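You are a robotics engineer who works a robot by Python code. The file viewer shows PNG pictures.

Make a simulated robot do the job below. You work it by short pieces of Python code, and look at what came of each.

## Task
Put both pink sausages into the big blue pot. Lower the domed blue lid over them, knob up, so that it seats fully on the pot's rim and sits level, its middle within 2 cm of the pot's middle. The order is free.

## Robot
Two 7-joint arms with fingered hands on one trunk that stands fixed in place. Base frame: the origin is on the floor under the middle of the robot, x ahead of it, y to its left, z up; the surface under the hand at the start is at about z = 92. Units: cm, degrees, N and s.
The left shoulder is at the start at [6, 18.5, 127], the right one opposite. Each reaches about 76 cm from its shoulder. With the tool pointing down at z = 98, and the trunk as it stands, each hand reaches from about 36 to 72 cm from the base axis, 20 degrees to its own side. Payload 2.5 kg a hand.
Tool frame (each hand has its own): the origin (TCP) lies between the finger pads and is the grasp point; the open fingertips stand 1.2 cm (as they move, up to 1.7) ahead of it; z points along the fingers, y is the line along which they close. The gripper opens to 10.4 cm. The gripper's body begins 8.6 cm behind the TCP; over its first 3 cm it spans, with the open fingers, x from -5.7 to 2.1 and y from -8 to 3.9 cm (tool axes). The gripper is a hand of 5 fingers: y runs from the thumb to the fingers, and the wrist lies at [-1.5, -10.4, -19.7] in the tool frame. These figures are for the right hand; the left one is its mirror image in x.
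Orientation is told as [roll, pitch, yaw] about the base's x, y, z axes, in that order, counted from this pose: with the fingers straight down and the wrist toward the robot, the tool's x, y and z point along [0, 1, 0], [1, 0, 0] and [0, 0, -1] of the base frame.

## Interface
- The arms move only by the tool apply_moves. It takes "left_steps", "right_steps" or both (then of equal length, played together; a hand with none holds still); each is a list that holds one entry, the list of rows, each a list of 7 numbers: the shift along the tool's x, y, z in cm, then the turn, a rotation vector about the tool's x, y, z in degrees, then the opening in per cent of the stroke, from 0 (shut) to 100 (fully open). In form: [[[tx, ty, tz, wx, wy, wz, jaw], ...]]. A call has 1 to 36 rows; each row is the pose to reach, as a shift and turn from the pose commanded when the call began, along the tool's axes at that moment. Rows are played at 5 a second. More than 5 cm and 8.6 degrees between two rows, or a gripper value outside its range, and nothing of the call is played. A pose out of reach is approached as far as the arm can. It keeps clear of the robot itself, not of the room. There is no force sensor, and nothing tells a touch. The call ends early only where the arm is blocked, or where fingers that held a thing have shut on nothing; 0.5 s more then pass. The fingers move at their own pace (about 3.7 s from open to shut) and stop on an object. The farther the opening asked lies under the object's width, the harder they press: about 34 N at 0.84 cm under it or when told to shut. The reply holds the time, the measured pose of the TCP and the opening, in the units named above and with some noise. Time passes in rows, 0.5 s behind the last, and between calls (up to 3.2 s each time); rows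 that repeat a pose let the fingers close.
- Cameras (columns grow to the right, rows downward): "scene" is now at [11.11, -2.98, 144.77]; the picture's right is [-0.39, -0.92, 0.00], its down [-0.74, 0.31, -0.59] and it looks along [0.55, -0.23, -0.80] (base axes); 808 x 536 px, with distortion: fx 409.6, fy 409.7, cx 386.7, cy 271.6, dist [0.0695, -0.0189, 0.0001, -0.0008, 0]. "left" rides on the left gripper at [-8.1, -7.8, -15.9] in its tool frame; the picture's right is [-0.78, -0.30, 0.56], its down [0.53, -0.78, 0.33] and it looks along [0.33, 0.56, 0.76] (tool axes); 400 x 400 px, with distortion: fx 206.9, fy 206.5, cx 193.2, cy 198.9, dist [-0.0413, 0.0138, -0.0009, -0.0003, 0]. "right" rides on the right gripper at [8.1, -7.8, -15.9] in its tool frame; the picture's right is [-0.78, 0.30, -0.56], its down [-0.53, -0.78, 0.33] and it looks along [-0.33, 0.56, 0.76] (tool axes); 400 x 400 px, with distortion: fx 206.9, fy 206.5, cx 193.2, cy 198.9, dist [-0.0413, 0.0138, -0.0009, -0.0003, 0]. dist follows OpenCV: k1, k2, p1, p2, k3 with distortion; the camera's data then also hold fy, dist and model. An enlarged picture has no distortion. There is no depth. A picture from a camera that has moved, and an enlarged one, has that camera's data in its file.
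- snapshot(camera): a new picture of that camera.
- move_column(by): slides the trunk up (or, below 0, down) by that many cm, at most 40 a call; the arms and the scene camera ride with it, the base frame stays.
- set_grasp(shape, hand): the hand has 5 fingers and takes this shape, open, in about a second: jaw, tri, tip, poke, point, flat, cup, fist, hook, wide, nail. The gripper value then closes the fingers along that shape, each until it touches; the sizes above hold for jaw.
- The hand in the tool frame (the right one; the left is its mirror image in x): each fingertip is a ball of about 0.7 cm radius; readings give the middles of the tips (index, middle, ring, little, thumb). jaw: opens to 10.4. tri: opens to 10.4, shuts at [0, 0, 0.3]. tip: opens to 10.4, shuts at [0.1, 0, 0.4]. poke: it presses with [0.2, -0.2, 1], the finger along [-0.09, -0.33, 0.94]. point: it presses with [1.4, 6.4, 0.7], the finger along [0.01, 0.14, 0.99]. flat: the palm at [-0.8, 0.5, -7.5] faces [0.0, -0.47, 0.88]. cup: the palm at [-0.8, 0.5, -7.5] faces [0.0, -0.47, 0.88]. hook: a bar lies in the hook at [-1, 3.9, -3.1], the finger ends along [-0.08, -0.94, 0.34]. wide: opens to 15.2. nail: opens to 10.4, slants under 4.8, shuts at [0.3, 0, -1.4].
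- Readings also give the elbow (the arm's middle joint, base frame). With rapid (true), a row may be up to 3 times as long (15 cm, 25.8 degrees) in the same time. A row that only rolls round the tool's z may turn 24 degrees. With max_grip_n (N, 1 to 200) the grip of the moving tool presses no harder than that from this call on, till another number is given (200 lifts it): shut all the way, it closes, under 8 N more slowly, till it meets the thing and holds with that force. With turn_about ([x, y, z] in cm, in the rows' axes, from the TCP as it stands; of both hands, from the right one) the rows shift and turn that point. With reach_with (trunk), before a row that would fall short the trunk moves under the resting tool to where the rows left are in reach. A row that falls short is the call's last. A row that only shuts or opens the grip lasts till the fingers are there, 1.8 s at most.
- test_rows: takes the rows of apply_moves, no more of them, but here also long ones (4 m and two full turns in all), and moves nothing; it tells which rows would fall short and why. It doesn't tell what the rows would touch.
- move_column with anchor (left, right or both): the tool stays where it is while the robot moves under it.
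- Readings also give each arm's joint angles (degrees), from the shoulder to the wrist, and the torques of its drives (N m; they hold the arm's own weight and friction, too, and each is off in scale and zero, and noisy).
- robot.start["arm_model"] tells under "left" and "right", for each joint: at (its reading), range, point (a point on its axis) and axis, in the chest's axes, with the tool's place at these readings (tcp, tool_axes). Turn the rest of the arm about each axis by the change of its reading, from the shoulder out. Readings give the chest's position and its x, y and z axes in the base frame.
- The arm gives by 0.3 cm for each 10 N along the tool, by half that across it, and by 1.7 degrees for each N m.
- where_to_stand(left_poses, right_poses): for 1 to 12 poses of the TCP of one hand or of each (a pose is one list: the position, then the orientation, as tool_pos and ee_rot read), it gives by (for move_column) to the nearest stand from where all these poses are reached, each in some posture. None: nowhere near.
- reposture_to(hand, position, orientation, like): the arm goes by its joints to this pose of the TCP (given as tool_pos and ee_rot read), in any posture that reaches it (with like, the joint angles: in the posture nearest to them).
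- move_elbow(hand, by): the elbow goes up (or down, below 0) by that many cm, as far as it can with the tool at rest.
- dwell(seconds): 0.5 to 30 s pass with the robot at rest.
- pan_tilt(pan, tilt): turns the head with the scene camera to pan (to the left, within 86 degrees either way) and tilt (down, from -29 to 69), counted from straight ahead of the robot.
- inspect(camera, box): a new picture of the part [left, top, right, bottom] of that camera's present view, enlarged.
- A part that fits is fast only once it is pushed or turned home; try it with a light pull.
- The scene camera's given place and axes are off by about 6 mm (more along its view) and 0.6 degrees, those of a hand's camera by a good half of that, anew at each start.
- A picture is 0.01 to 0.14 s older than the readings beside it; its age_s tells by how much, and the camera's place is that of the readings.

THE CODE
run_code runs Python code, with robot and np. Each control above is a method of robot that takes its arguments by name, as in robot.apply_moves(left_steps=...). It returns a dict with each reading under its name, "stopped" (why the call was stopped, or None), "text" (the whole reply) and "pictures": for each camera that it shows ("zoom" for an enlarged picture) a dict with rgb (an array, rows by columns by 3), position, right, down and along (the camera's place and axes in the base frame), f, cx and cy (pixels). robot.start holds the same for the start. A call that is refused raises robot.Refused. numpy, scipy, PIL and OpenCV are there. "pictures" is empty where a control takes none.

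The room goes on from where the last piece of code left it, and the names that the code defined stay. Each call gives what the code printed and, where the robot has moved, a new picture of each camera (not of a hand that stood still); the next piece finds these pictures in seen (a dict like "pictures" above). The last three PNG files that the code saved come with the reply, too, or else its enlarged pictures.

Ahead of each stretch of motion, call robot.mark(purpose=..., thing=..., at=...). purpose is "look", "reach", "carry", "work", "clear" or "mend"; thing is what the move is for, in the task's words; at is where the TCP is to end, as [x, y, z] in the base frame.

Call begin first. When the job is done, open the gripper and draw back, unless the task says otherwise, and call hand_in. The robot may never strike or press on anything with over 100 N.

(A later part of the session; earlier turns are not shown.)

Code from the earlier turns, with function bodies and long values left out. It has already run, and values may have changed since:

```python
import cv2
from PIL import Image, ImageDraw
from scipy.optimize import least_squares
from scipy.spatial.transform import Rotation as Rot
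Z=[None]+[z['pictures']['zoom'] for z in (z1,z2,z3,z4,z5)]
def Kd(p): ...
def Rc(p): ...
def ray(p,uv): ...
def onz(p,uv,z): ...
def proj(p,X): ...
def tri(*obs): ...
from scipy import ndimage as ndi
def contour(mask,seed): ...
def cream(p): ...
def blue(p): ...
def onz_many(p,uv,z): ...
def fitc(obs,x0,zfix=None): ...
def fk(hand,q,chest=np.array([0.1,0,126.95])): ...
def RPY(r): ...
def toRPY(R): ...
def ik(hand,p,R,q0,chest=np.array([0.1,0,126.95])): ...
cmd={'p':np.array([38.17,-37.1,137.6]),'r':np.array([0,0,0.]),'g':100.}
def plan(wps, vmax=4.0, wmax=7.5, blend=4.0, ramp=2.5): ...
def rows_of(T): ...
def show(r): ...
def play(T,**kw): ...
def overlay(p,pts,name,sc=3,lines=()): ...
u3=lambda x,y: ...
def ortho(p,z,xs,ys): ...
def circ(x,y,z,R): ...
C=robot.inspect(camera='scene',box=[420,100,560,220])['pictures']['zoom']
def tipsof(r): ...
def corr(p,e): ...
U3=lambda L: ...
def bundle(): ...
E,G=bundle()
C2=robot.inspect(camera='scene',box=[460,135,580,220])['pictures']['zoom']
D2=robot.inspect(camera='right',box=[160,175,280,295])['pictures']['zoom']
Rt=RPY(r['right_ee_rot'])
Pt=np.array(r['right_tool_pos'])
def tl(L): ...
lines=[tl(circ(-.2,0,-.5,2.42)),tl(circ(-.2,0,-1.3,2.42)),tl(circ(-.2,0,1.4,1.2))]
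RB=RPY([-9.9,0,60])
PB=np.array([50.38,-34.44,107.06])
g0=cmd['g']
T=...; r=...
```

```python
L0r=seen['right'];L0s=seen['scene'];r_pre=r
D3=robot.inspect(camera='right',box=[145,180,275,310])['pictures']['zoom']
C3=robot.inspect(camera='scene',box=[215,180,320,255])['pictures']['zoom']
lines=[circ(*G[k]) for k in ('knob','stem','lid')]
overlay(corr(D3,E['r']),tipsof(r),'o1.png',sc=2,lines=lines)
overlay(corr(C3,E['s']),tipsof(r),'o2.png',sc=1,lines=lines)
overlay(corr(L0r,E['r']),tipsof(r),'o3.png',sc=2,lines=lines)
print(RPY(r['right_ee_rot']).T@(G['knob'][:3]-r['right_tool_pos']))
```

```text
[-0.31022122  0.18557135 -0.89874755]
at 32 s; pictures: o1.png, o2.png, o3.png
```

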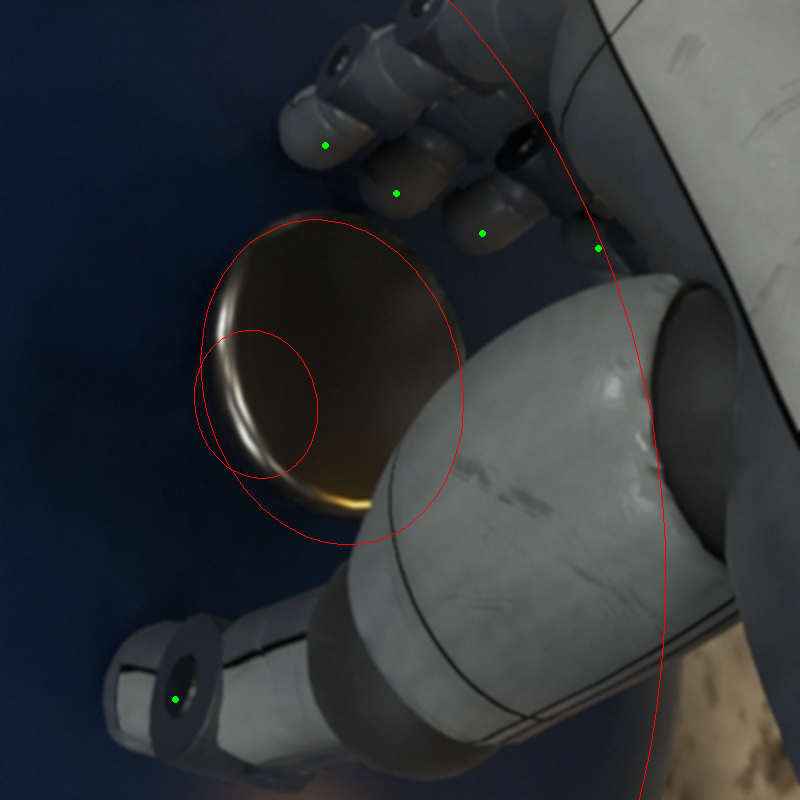

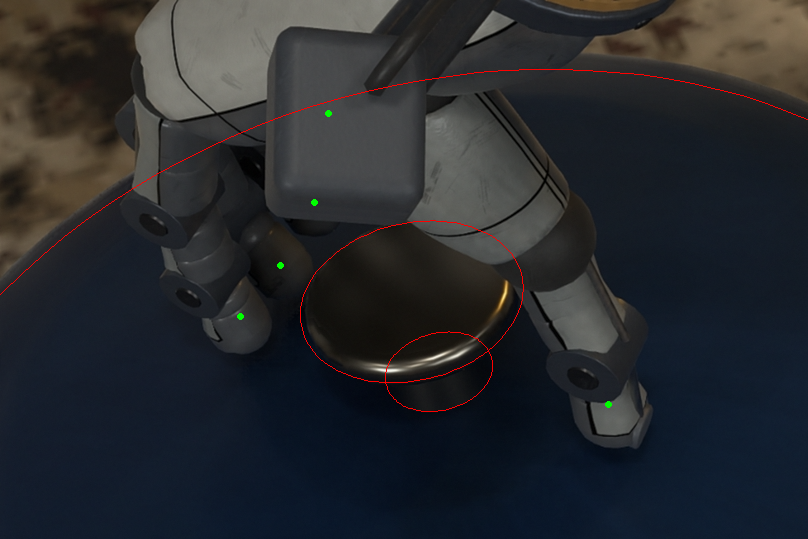

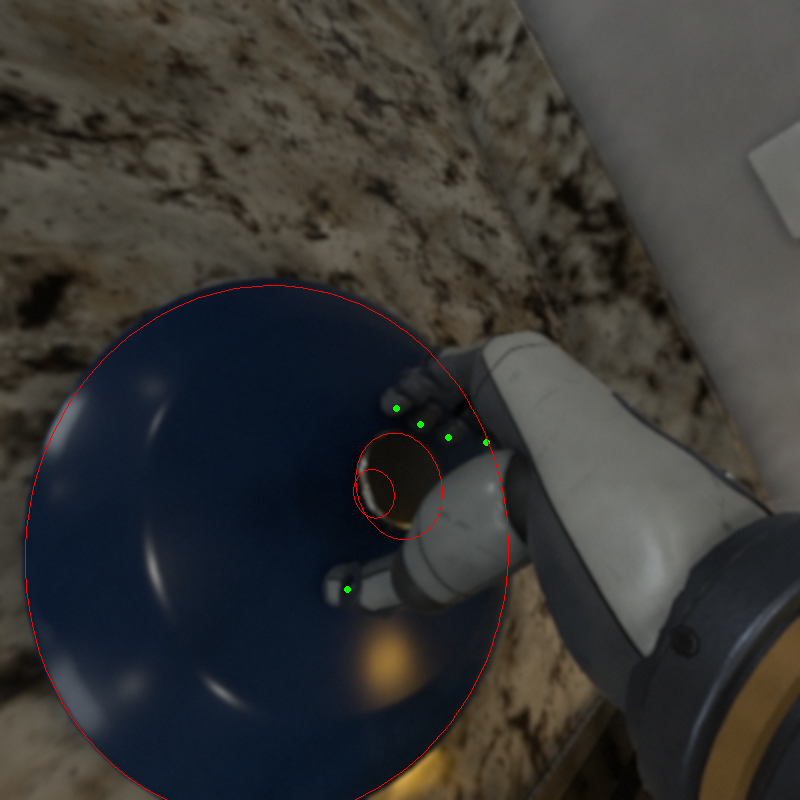

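```python
r=play([[58.8,-2.85,97.0,0,0,45,0]],max_grip_n=40); r_grip=r
if not r['stopped'] and r['right_grip_width']>1.5:
    L1r=robot.snapshot(camera='right')['pictures']['right']
    D4=robot.inspect(camera='right',box=[145,180,275,310])['pictures']['zoom']
    robot.mark(purpose='carry',thing='domed blue lid',at=[48.3,-37.8,113.2])
    r=play(plan([[58.8,-2.85,102.5,0,0,45,0]],vmax=1.8,ramp=2))
    D5=robot.inspect(camera='right',box=[145,180,275,310])['pictures']['zoom']
```

```text
stopped None
clock 34.5
right_tool_pos [58.51, -3.09, 96.85]
right_ee_rot [-0.3, -0.3, 45.0]
right_grip_width 2.08
right_fingertips [[1.07, 1.57, 0.36], [-1.08, 1.56, 0.35], [-2.82, 1.09, -0.02], [-4.25, 1.32, -1.15], [0.12, -1.84, 0.17]]
right_joint angles [74.6, 20.9, -85.0, 60.3, 82.1, -45.5, -7.6]
right_joint torques [15.06, -0.68, 6.4, 1.61, 0.21, 1.72, 0.27]
right_elbow [30.95, -26.46, 120.2]
chest position [-0.0, -0.01, 127.05]
left_tool_pos [54.87, 6.92, 131.23]
stopped None
clock 36.5
right_tool_pos [58.72, -2.84, 102.55]
right_ee_rot [0.1, 0.3, 45.0]
right_grip_width 2.09
right_fingertips [[0.19, 1.77, 0.35], [-1.15, 1.57, 0.4], [-2.75, 1.2, 0.12], [-4.25, 1.32, -1.15], [0.18, -1.73, 0.06]]
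right_joint angles [81.7, 22.5, -85.2, 64.1, 85.2, -51.3, -4.5]
right_joint torques [22.14, 0.11, 10.94, 1.52, 0.41, 2.41, 0.19]
right_elbow [31.36, -27.05, 123.29]
chest position [0.05, 0.01, 126.91]
left_tool_pos [55.0, 7.07, 131.26]
at 37 s; pictures: scene, right, 043_zoom.png, 045_zoom.png
```

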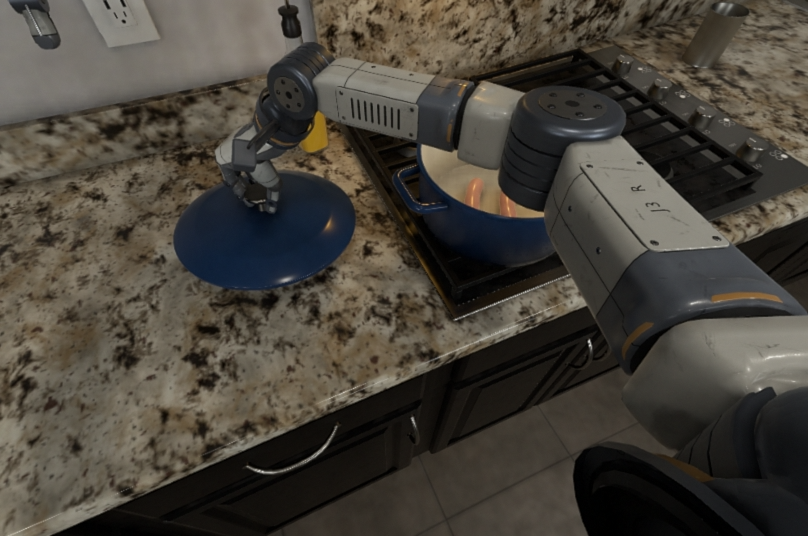

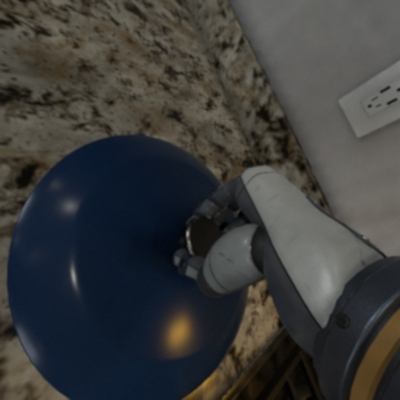

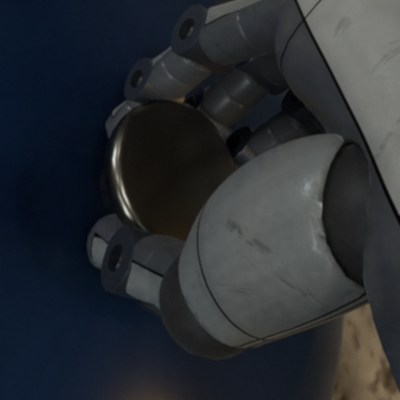

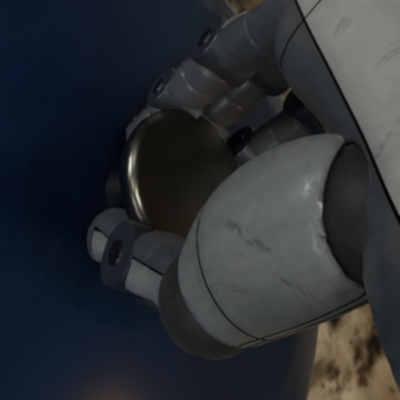

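```python
L2r=seen['right'];L2s=seen['scene']
C4=robot.inspect(camera='scene',box=[160,140,370,300])['pictures']['zoom']
C5=robot.inspect(camera='scene',box=[210,150,310,225])['pictures']['zoom']
def gam(p,g=.6):
    q=dict(p);q['rgb']=(255*(p['rgb']/255.)**g).astype(np.uint8);return q
def tcirc(x,R,h=0,n=120):
    a=np.linspace(0,2*np.pi,n);M=Rot.from_rotvec(np.radians([x[3],x[4],0])).as_matrix()
    return x[:3]+np.c_[R*np.cos(a),R*np.sin(a),np.full(n,h)]@M.T
def rays(p,uv):
    K,d=Kd(p); n=cv2.undistortPoints(np.array(uv,float)[:,None],K,d)[:,0]
    return np.array(p['position']),np.c_[n,np.ones(len(n))]@Rc(p).T
def fitlid(obs,x0,R=13.6):
    def f(x):
        n=Rot.from_rotvec(np.radians([x[3],x[4],0])).apply([0,0,1]);res=[]
        for p,c in obs:
            o,v=rays(p,c);X=o+v*(((x[:3]-o)@n)/(v@n))[:,None];res.append(np.linalg.norm(X-x[:3],axis=1)-R)
        return np.concatenate(res)
    q=least_squares(f,x0,loss='soft_l1',f_scale=.3);q=least_squares(f,q.x,loss='cauchy',f_scale=.1)
    print(q.x.round(2),'med',np.median(abs(q.fun)).round(3));return q.x
def blue2(p):
    a=ndi.gaussian_filter(p['rgb'].astype(float),(0.7,0.7,0)); return ndi.binary_opening((a[...,2]>a[...,0]*1.08+2),iterations=2)
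def edge(p,seed,n=150):
    c=contour(blue2(p),seed);h,w=p['rgb'].shape[:2]
    hull=cv2.convexHull(c.astype(np.float32))
    k=np.array([abs(cv2.pointPolygonTest(hull,(float(a),float(b)),True))<1.5 for a,b in c])
    c=c[k&(c[:,0]>2)&(c[:,1]>2)&(c[:,0]<w-3)&(c[:,1]<h-3)];return c[::max(1,len(c)//n)]
x_rest=fitlid([(corr(Z[1],E['s']),edge(Z[1],(380,200))),(corr(L0r,E['r']),edge(L0r,(110,260)))],np.array([59,-3,92.2,0,0.]))
x_up=fitlid([(corr(C4,E['s']),edge(C4,(400,380))),(corr(L2r,E['r']),edge(L2r,(110,260)))],np.array([59,-3,98,0,0.]))
lines=[tcirc(x_up,13.6),tcirc(x_up,2.4,5.6),tcirc(x_up,1.2,3.25)]
overlay(gam(corr(C4,E['s'])),tipsof(r),'o1.png',sc=1,lines=lines)
overlay(gam(corr(C5,E['s'])),tipsof(r),'o2.png',sc=1,lines=lines)
overlay(gam(corr(L2r,E['r'])),tipsof(r),'o3.png',sc=2,lines=lines)
```

```text
[58.84 -2.92 92.29  0.66  0.59] med 0.081
[58.77 -2.82 97.81  3.04  5.12] med 0.052
at 37 s; pictures: o1.png, o2.png, o3.png
```

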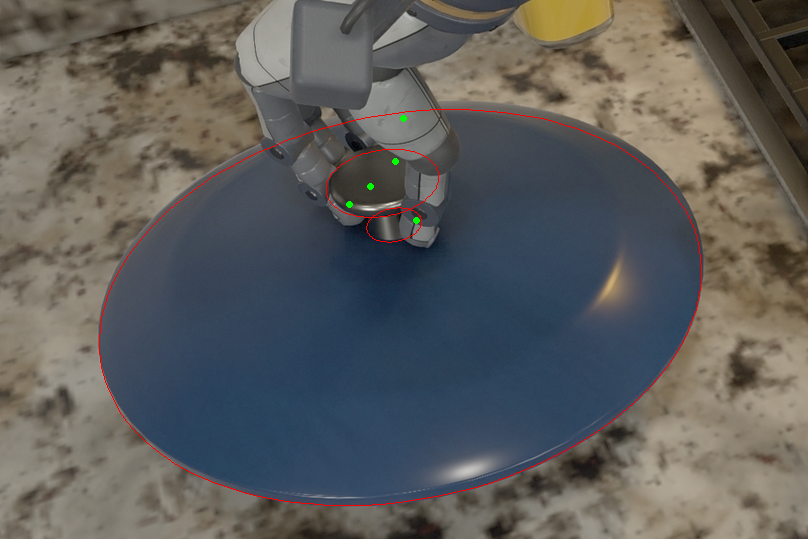

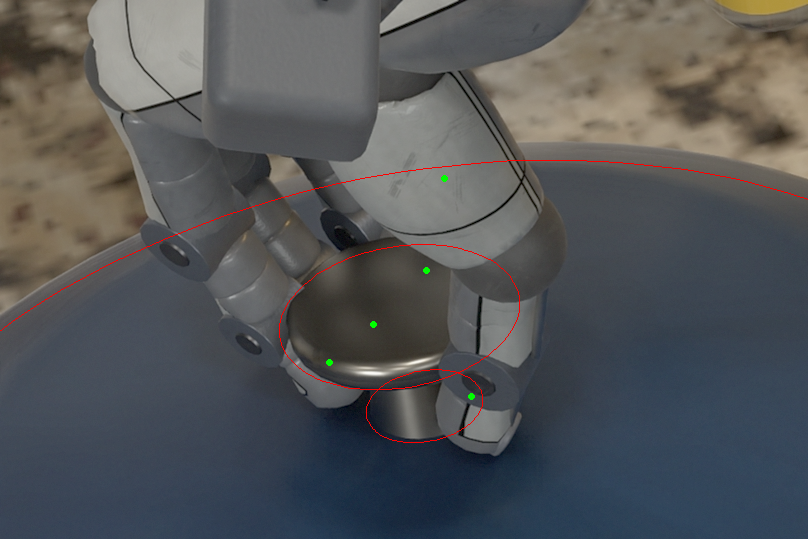

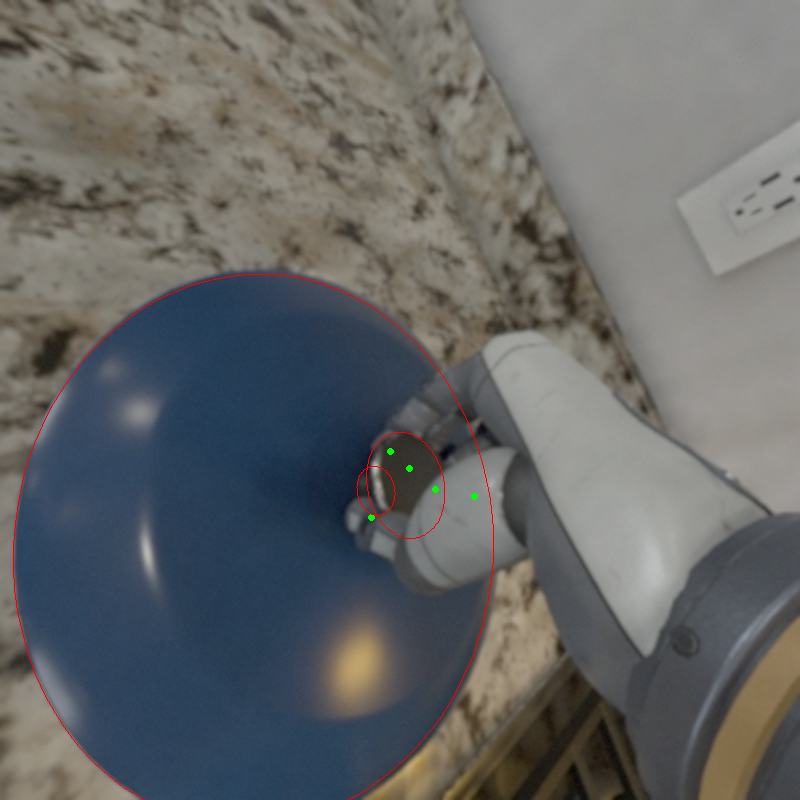

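```python
D6=robot.inspect(camera='right',box=[145,180,275,310])['pictures']['zoom']
g=lambda p:cv2.cvtColor(p['rgb'],cv2.COLOR_RGB2GRAY).astype(np.float32)[100:230,100:200]
sh=cv2.phaseCorrelate(g(D5),g(D6));print('creep px',sh)
Q=Rot.from_rotvec(np.radians([-2.4,-4.5,0])).as_matrix()
rl=toRPY(Q@RPY(cmd['r']));off=Q@(x_up[:3]-cmd['p']);print(rl,off)
goal=np.array([48.45,-37.95,111.2])-off;print(goal)
if np.hypot(*sh[0])<2:
    T=plan([[58.4,-3.5,118,*rl,0],[goal[0],goal[1],118,*rl,0],[*goal,*rl,0]],blend=[7,3],vmax=2.8,ramp=4)
    t=robot.test_rows(right_steps=[rows_of(T)]); print(len(T),t['text'])
    if 'every row is in reach' in t['text']: r=play(T)
```

```text
creep px ((0.028481734110584966, 0.47529959025996504), 0.9826652959187826)
[-4.88012789 -1.48312978 45.06320401] [ 0.34150981 -0.16458998 -4.67268058]
[ 48.10849019 -37.78541002 115.87268058]
22 every row is in reach
right fingertips at the last pose, as now bent (base frame): [[49.2, -36.3, 115.6], [50.0, -37.4, 115.6], [50.8, -38.9, 116.1], [51.8, -39.7, 117.5], [46.7, -38.8, 115.7]]
stopped None
clock 42.0
right_tool_pos [47.97, -37.65, 115.92]
right_ee_rot [-4.7, -1.2, 45.0]
right_grip_width 1.99
right_fingertips [[0.82, 1.47, 0.29], [-1.19, 1.73, 0.38], [-2.73, 1.29, -0.01], [-4.25, 1.32, -1.15], [-0.08, -1.58, 0.11]]
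right_joint angles [91.6, 74.1, -72.8, 76.5, 108.6, -76.9, -43.6]
right_joint torques [15.55, -0.75, 11.04, 0.48, 1.52, 2.11, 0.05]
right_elbow [15.3, -43.81, 127.68]
chest position [0.07, -0.04, 126.74]
left_tool_pos [55.12, 6.84, 131.08]
at 42 s; pictures: scene, right, 049_zoom.png
```

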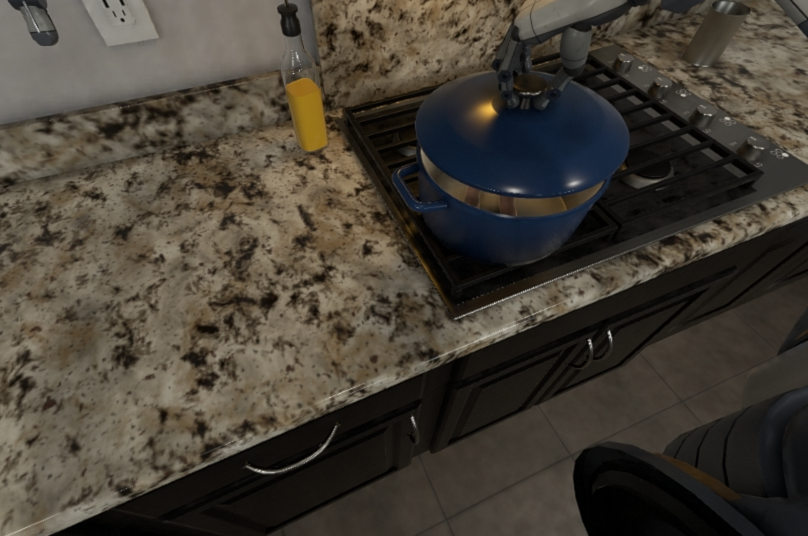

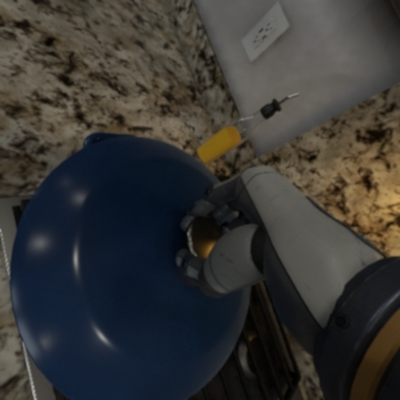

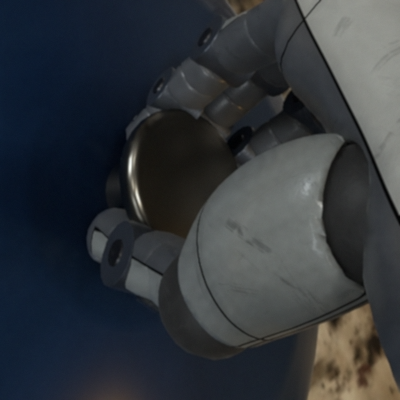

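```python
L3r=seen['right']
C6=robot.inspect(camera='scene',box=[390,55,650,250])['pictures']['zoom']
D7=robot.inspect(camera='right',box=[145,180,275,310])['pictures']['zoom']
x_h=np.array([48.45,-37.95,111.2,0,0])
lines=[tcirc(x_h,13.6),tcirc(x_h,2.4,5.6),tcirc(x_h,1.2,3.25),circ(*G['rim'])]
overlay(gam(corr(C6,E['s'])),tipsof(r),'o1.png',sc=2,lines=lines)
overlay(gam(corr(D7,E['r'])),tipsof(r),'o2.png',sc=2,lines=lines)
overlay(gam(corr(L3r,E['r'])),tipsof(r),'o3.png',sc=3,lines=lines)
```

```text
at 42 s; pictures: o1.png, o2.png, o3.png
```

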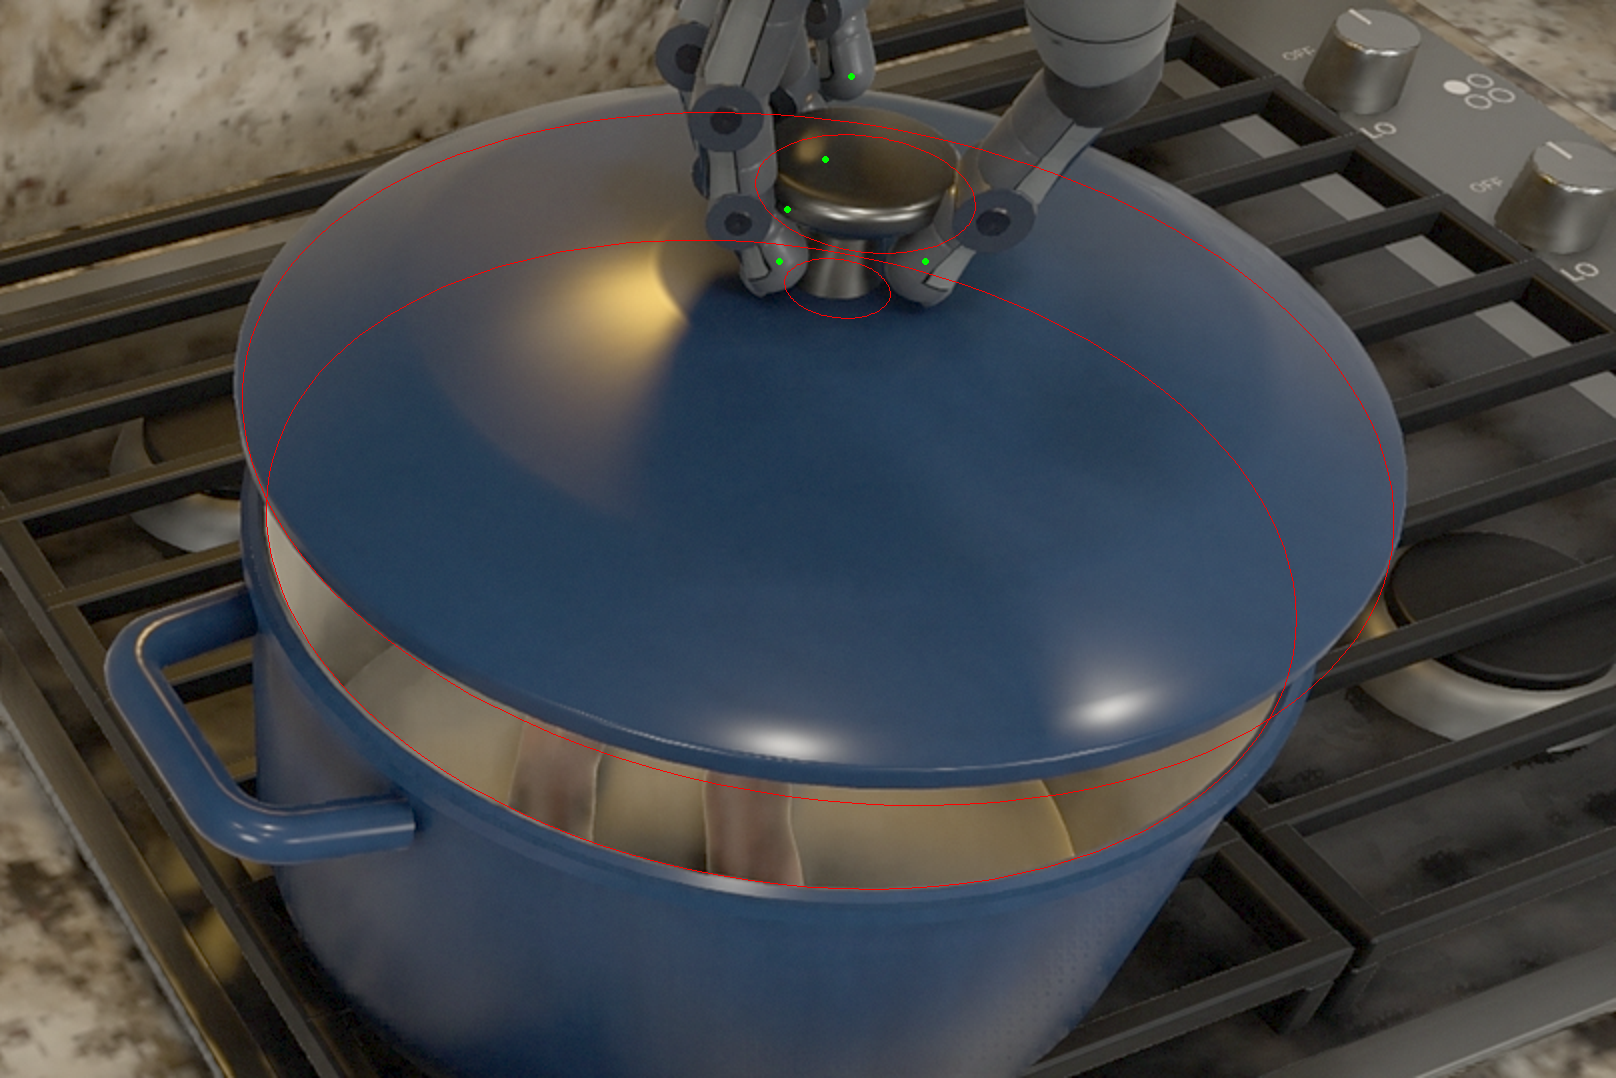

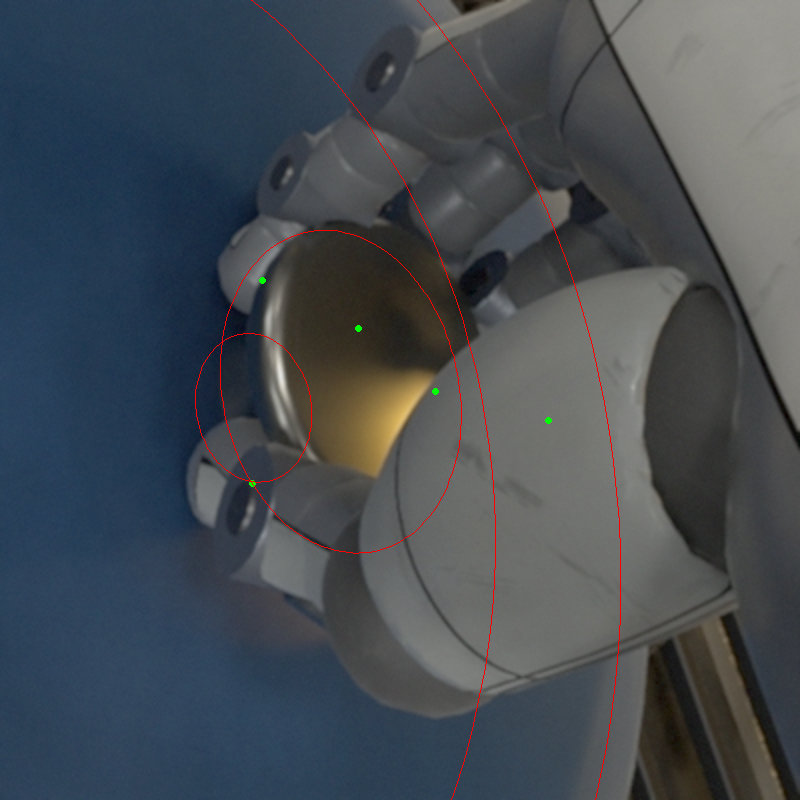

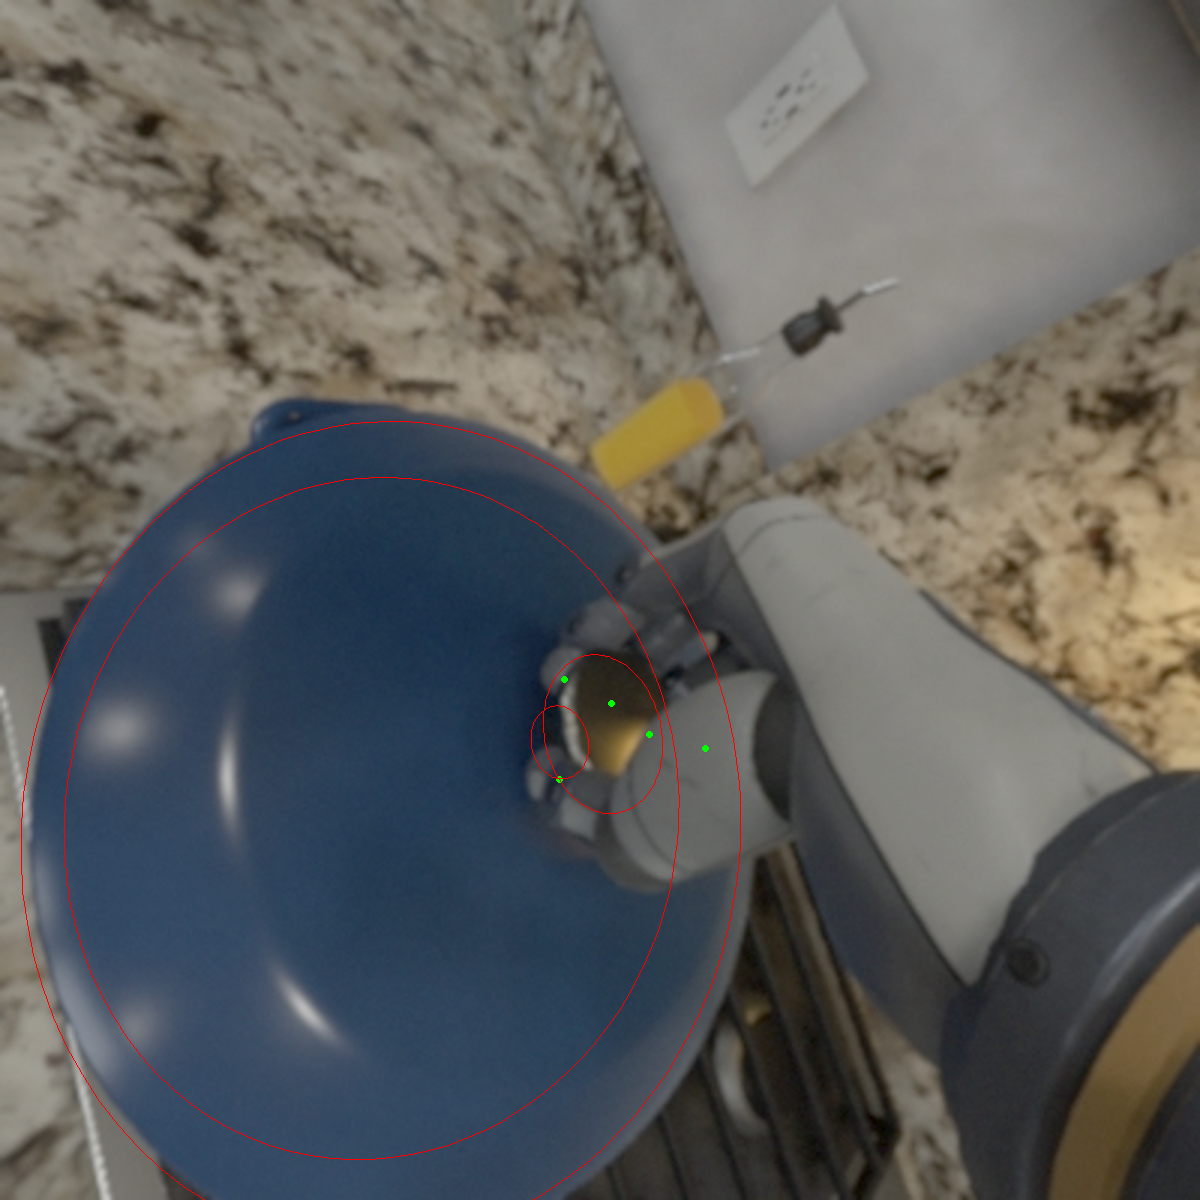

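```python
eS=np.array([(234,385),(250,300),(310,205),(400,145),(500,105),(620,86),(900,97),(1110,158),(1230,225),(1330,310),(1390,400),(1407,480),(1390,570),(1320,660),(1200,740),(1045,781),(900,790),(750,778),(600,744),(450,680),(340,597),(268,505)],float)/2-.5
eR=U3([(240,455),(150,520),(80,620),(40,730),(30,830),(45,970),(95,1095),(170,1180),(450,415),(530,440),(590,475),(655,535),(753,860),(735,965),(690,1065),(620,1150),(560,1192)])
x_h=fitlid([(corr(C6,E['s']),eS),(corr(L3r,E['r']),eR)],x_h)
fitlid([(corr(C6,E['s']),eS)],x_h);fitlid([(corr(L3r,E['r']),eR)],x_h)
rimS=np.array([(266,520),(290,610),(345,692),(420,760),(510,812),(600,846),(710,874),(850,889),(1000,876),(1100,846),(1200,790),(1270,720)],float)/2-.5
print(fitc([(corr(C6,E['s']),rimS)],G['rim'],107.84))
print('knob',tri((corr(C6,E['s']),(864/2,172/2)),(corr(D7,E['r']),(362/2,366/2))))
lines=[tcirc(x_h,13.6),tcirc(x_h,2.3,5.6),tcirc(x_h,1.15,3.25)]
overlay(gam(corr(C6,E['s'])),[],'o1.png',sc=2,lines=lines)
overlay(gam(corr(L3r,E['r'])),[],'o3.png',sc=3,lines=lines)
```

```text
[ 48.56 -37.73 111.89  -1.08  -1.04] med 0.064
[ 48.14 -37.36 112.27  -0.83  -0.38] med 0.051
[ 48.55 -37.97 111.93   0.32  -0.51] med 0.041
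(array([ 48.45, -37.84, 107.84,  12.75]), np.float64(0.033))
knob (array([ 48.34, -37.72, 117.35]), [0.02, 0.02])
at 42 s; pictures: o1.png, o3.png
```

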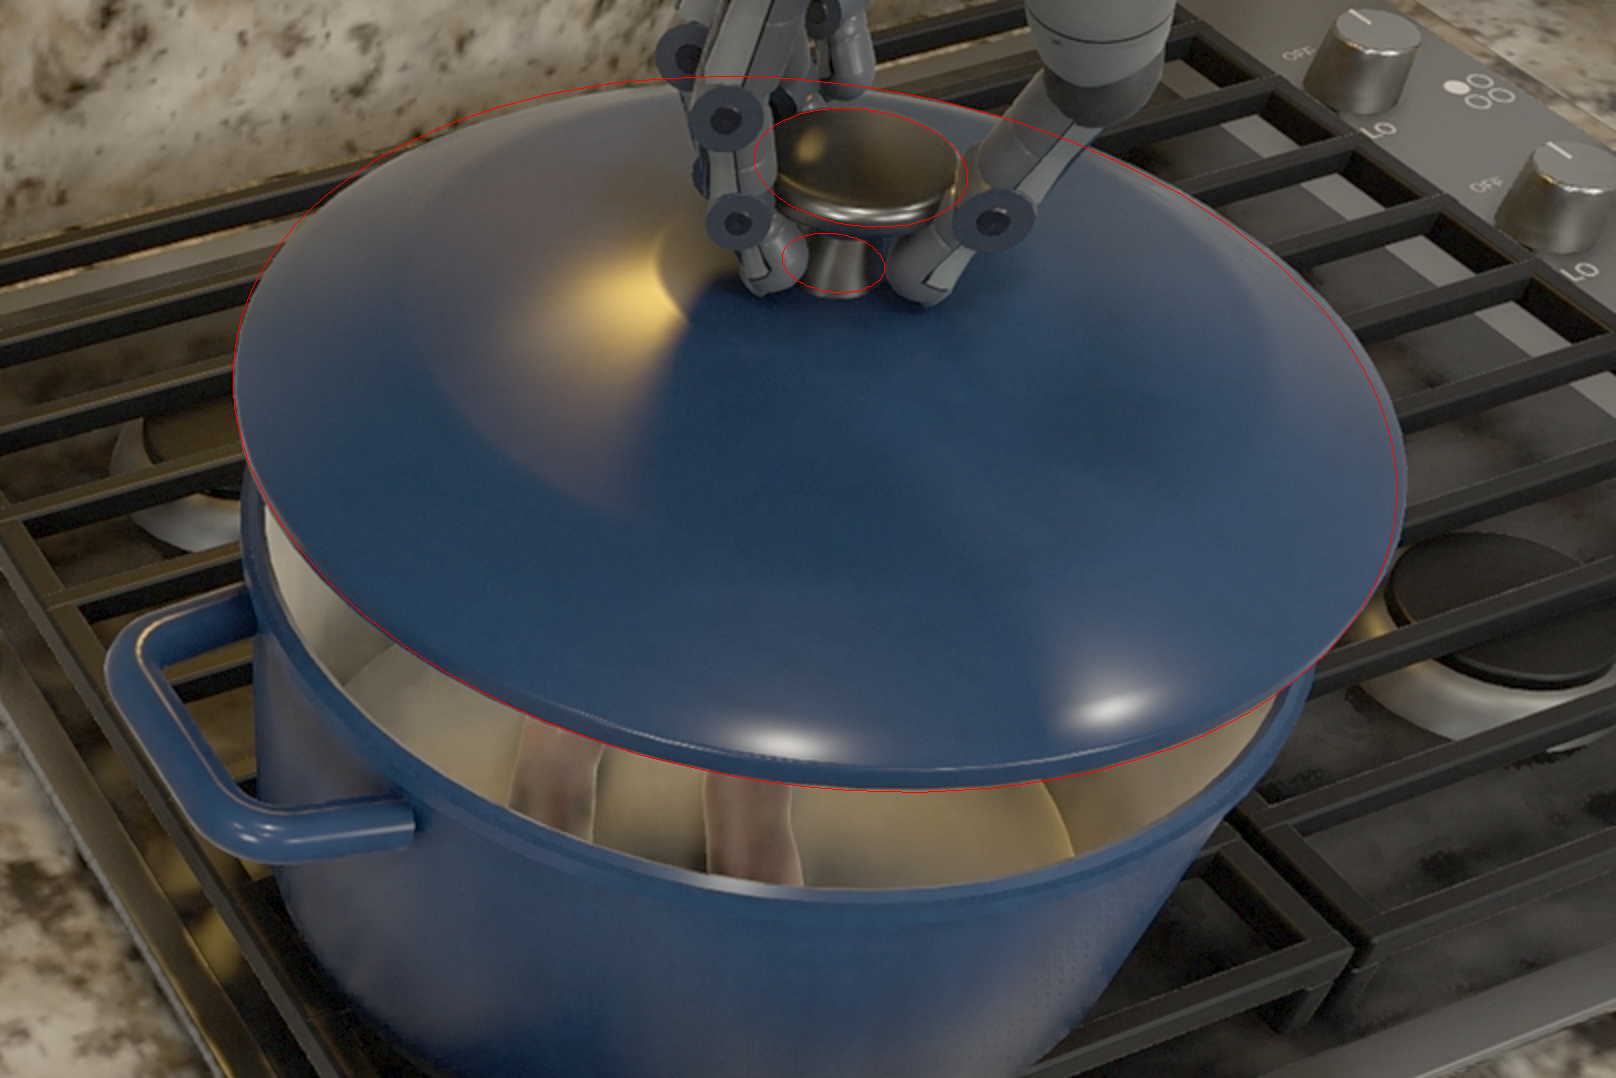

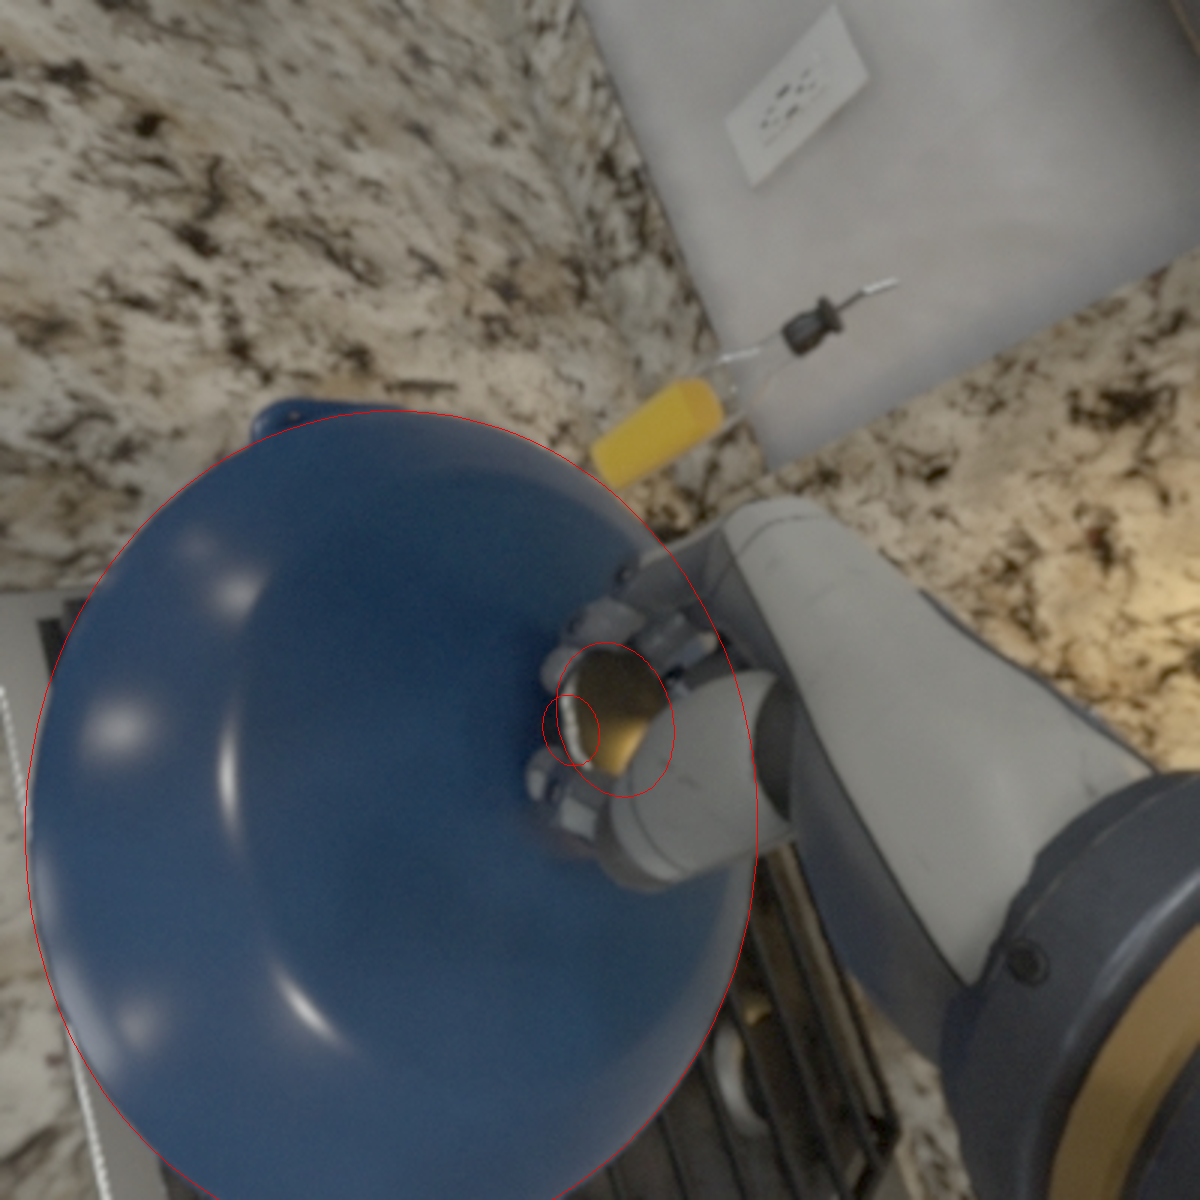

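```python
p=cmd['p']+np.array([0,-0.12,-3.65])
r=play(plan([[*p,*cmd['r'],0]],vmax=0.9,ramp=2.5))
C7=robot.inspect(camera='scene',box=[385,65,645,260])['pictures']['zoom']
x_s=np.array([48.46,-37.9,108.2,0,0])
lines=[tcirc(x_s,13.6),tcirc(x_s,2.3,5.6),tcirc(x_s,1.15,3.25)]
overlay(gam(corr(C7,E['s'])),[],'o1.png',sc=2,lines=lines)
```

```text
stopped None
clock 43.7
right_tool_pos [47.99, -37.72, 112.44]
right_ee_rot [-4.4, -1.5, 44.9]
right_grip_width 2.0
right_fingertips [[0.67, 1.35, 0.26], [-1.3, 1.54, 0.28], [-2.78, 1.2, 0.0], [-4.25, 1.32, -1.15], [0.11, -1.58, 0.18]]
right_joint angles [86.1, 75.5, -73.7, 77.7, 110.0, -71.2, -46.1]
right_joint torques [13.43, -0.23, 10.27, 0.74, 1.32, 1.58, -0.08]
right_elbow [14.61, -44.25, 126.82]
chest position [0.05, -0.03, 126.75]
left_tool_pos [55.1, 6.84, 131.09]
at 44 s; pictures: scene, right, o1.png
```

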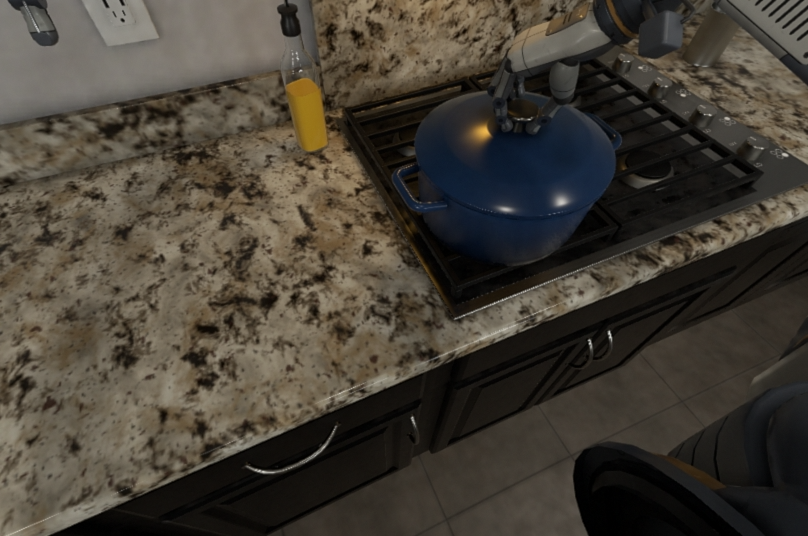

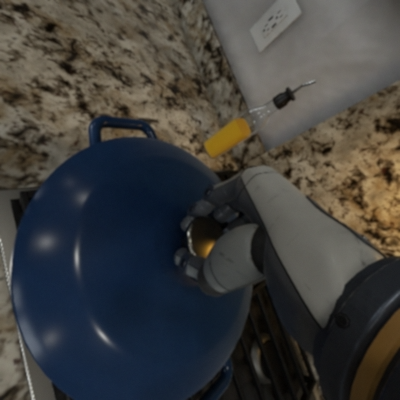

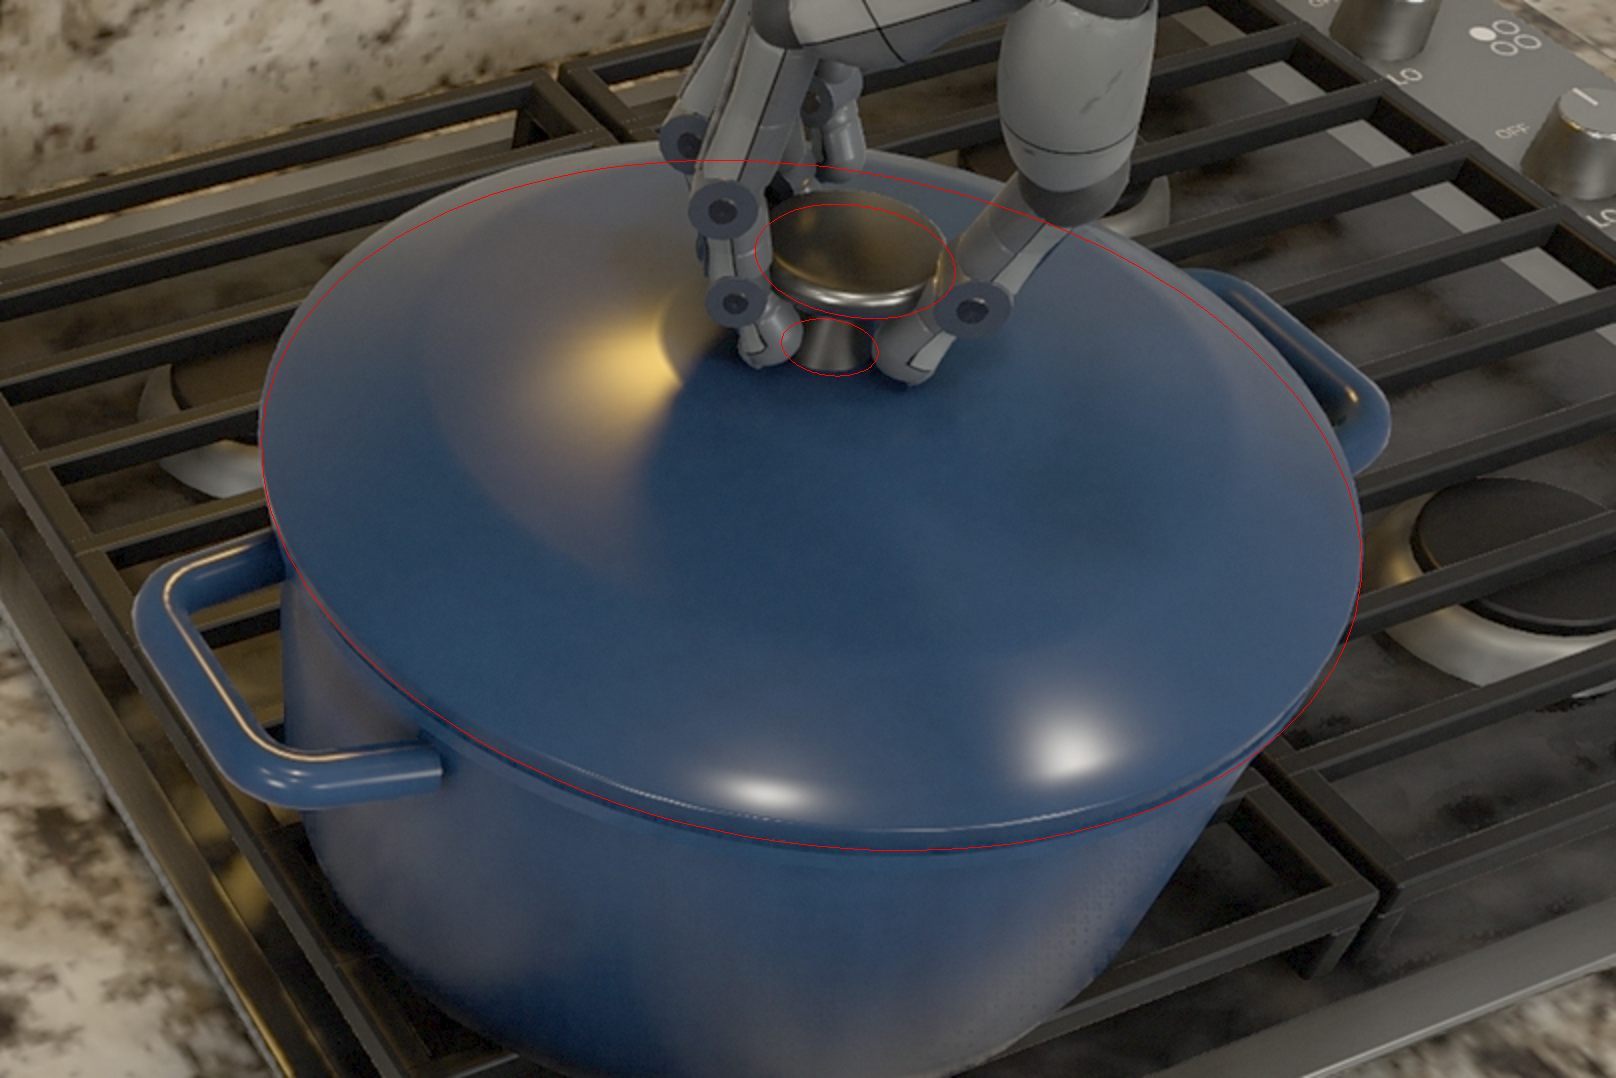

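```python
p=cmd['p']+np.array([0,0,-0.55])
r=play(plan([[*p,*cmd['r'],0]],vmax=0.4,ramp=1))
C7=robot.inspect(camera='scene',box=[385,65,645,260])['pictures']['zoom']
overlay(gam(corr(C7,E['s'])),[],'o1.png',sc=2,lines=lines[1:])
overlay(gam(corr(robot.snapshot(camera='right')['pictures']['right'],E['r'])),[],'o2.png',sc=2,lines=lines)
```

```text
stopped None
clock 44.4
right_tool_pos [47.99, -37.7, 112.44]
right_ee_rot [-4.6, -1.5, 44.7]
right_grip_width 1.98
right_fingertips [[0.78, 1.37, 0.3], [-1.27, 1.54, 0.33], [-2.78, 1.2, 0.0], [-4.25, 1.32, -1.15], [0.18, -1.62, 0.15]]
right_joint angles [86.0, 75.4, -73.6, 77.7, 109.8, -71.0, -46.1]
right_joint torques [7.55, 0.22, 5.74, 1.37, 0.78, 0.76, -0.15]
right_elbow [14.89, -44.2, 126.44]
chest position [-0.13, 0.02, 126.77]
left_tool_pos [54.92, 6.93, 131.27]
at 44 s; pictures: scene, o1.png, o2.png
```

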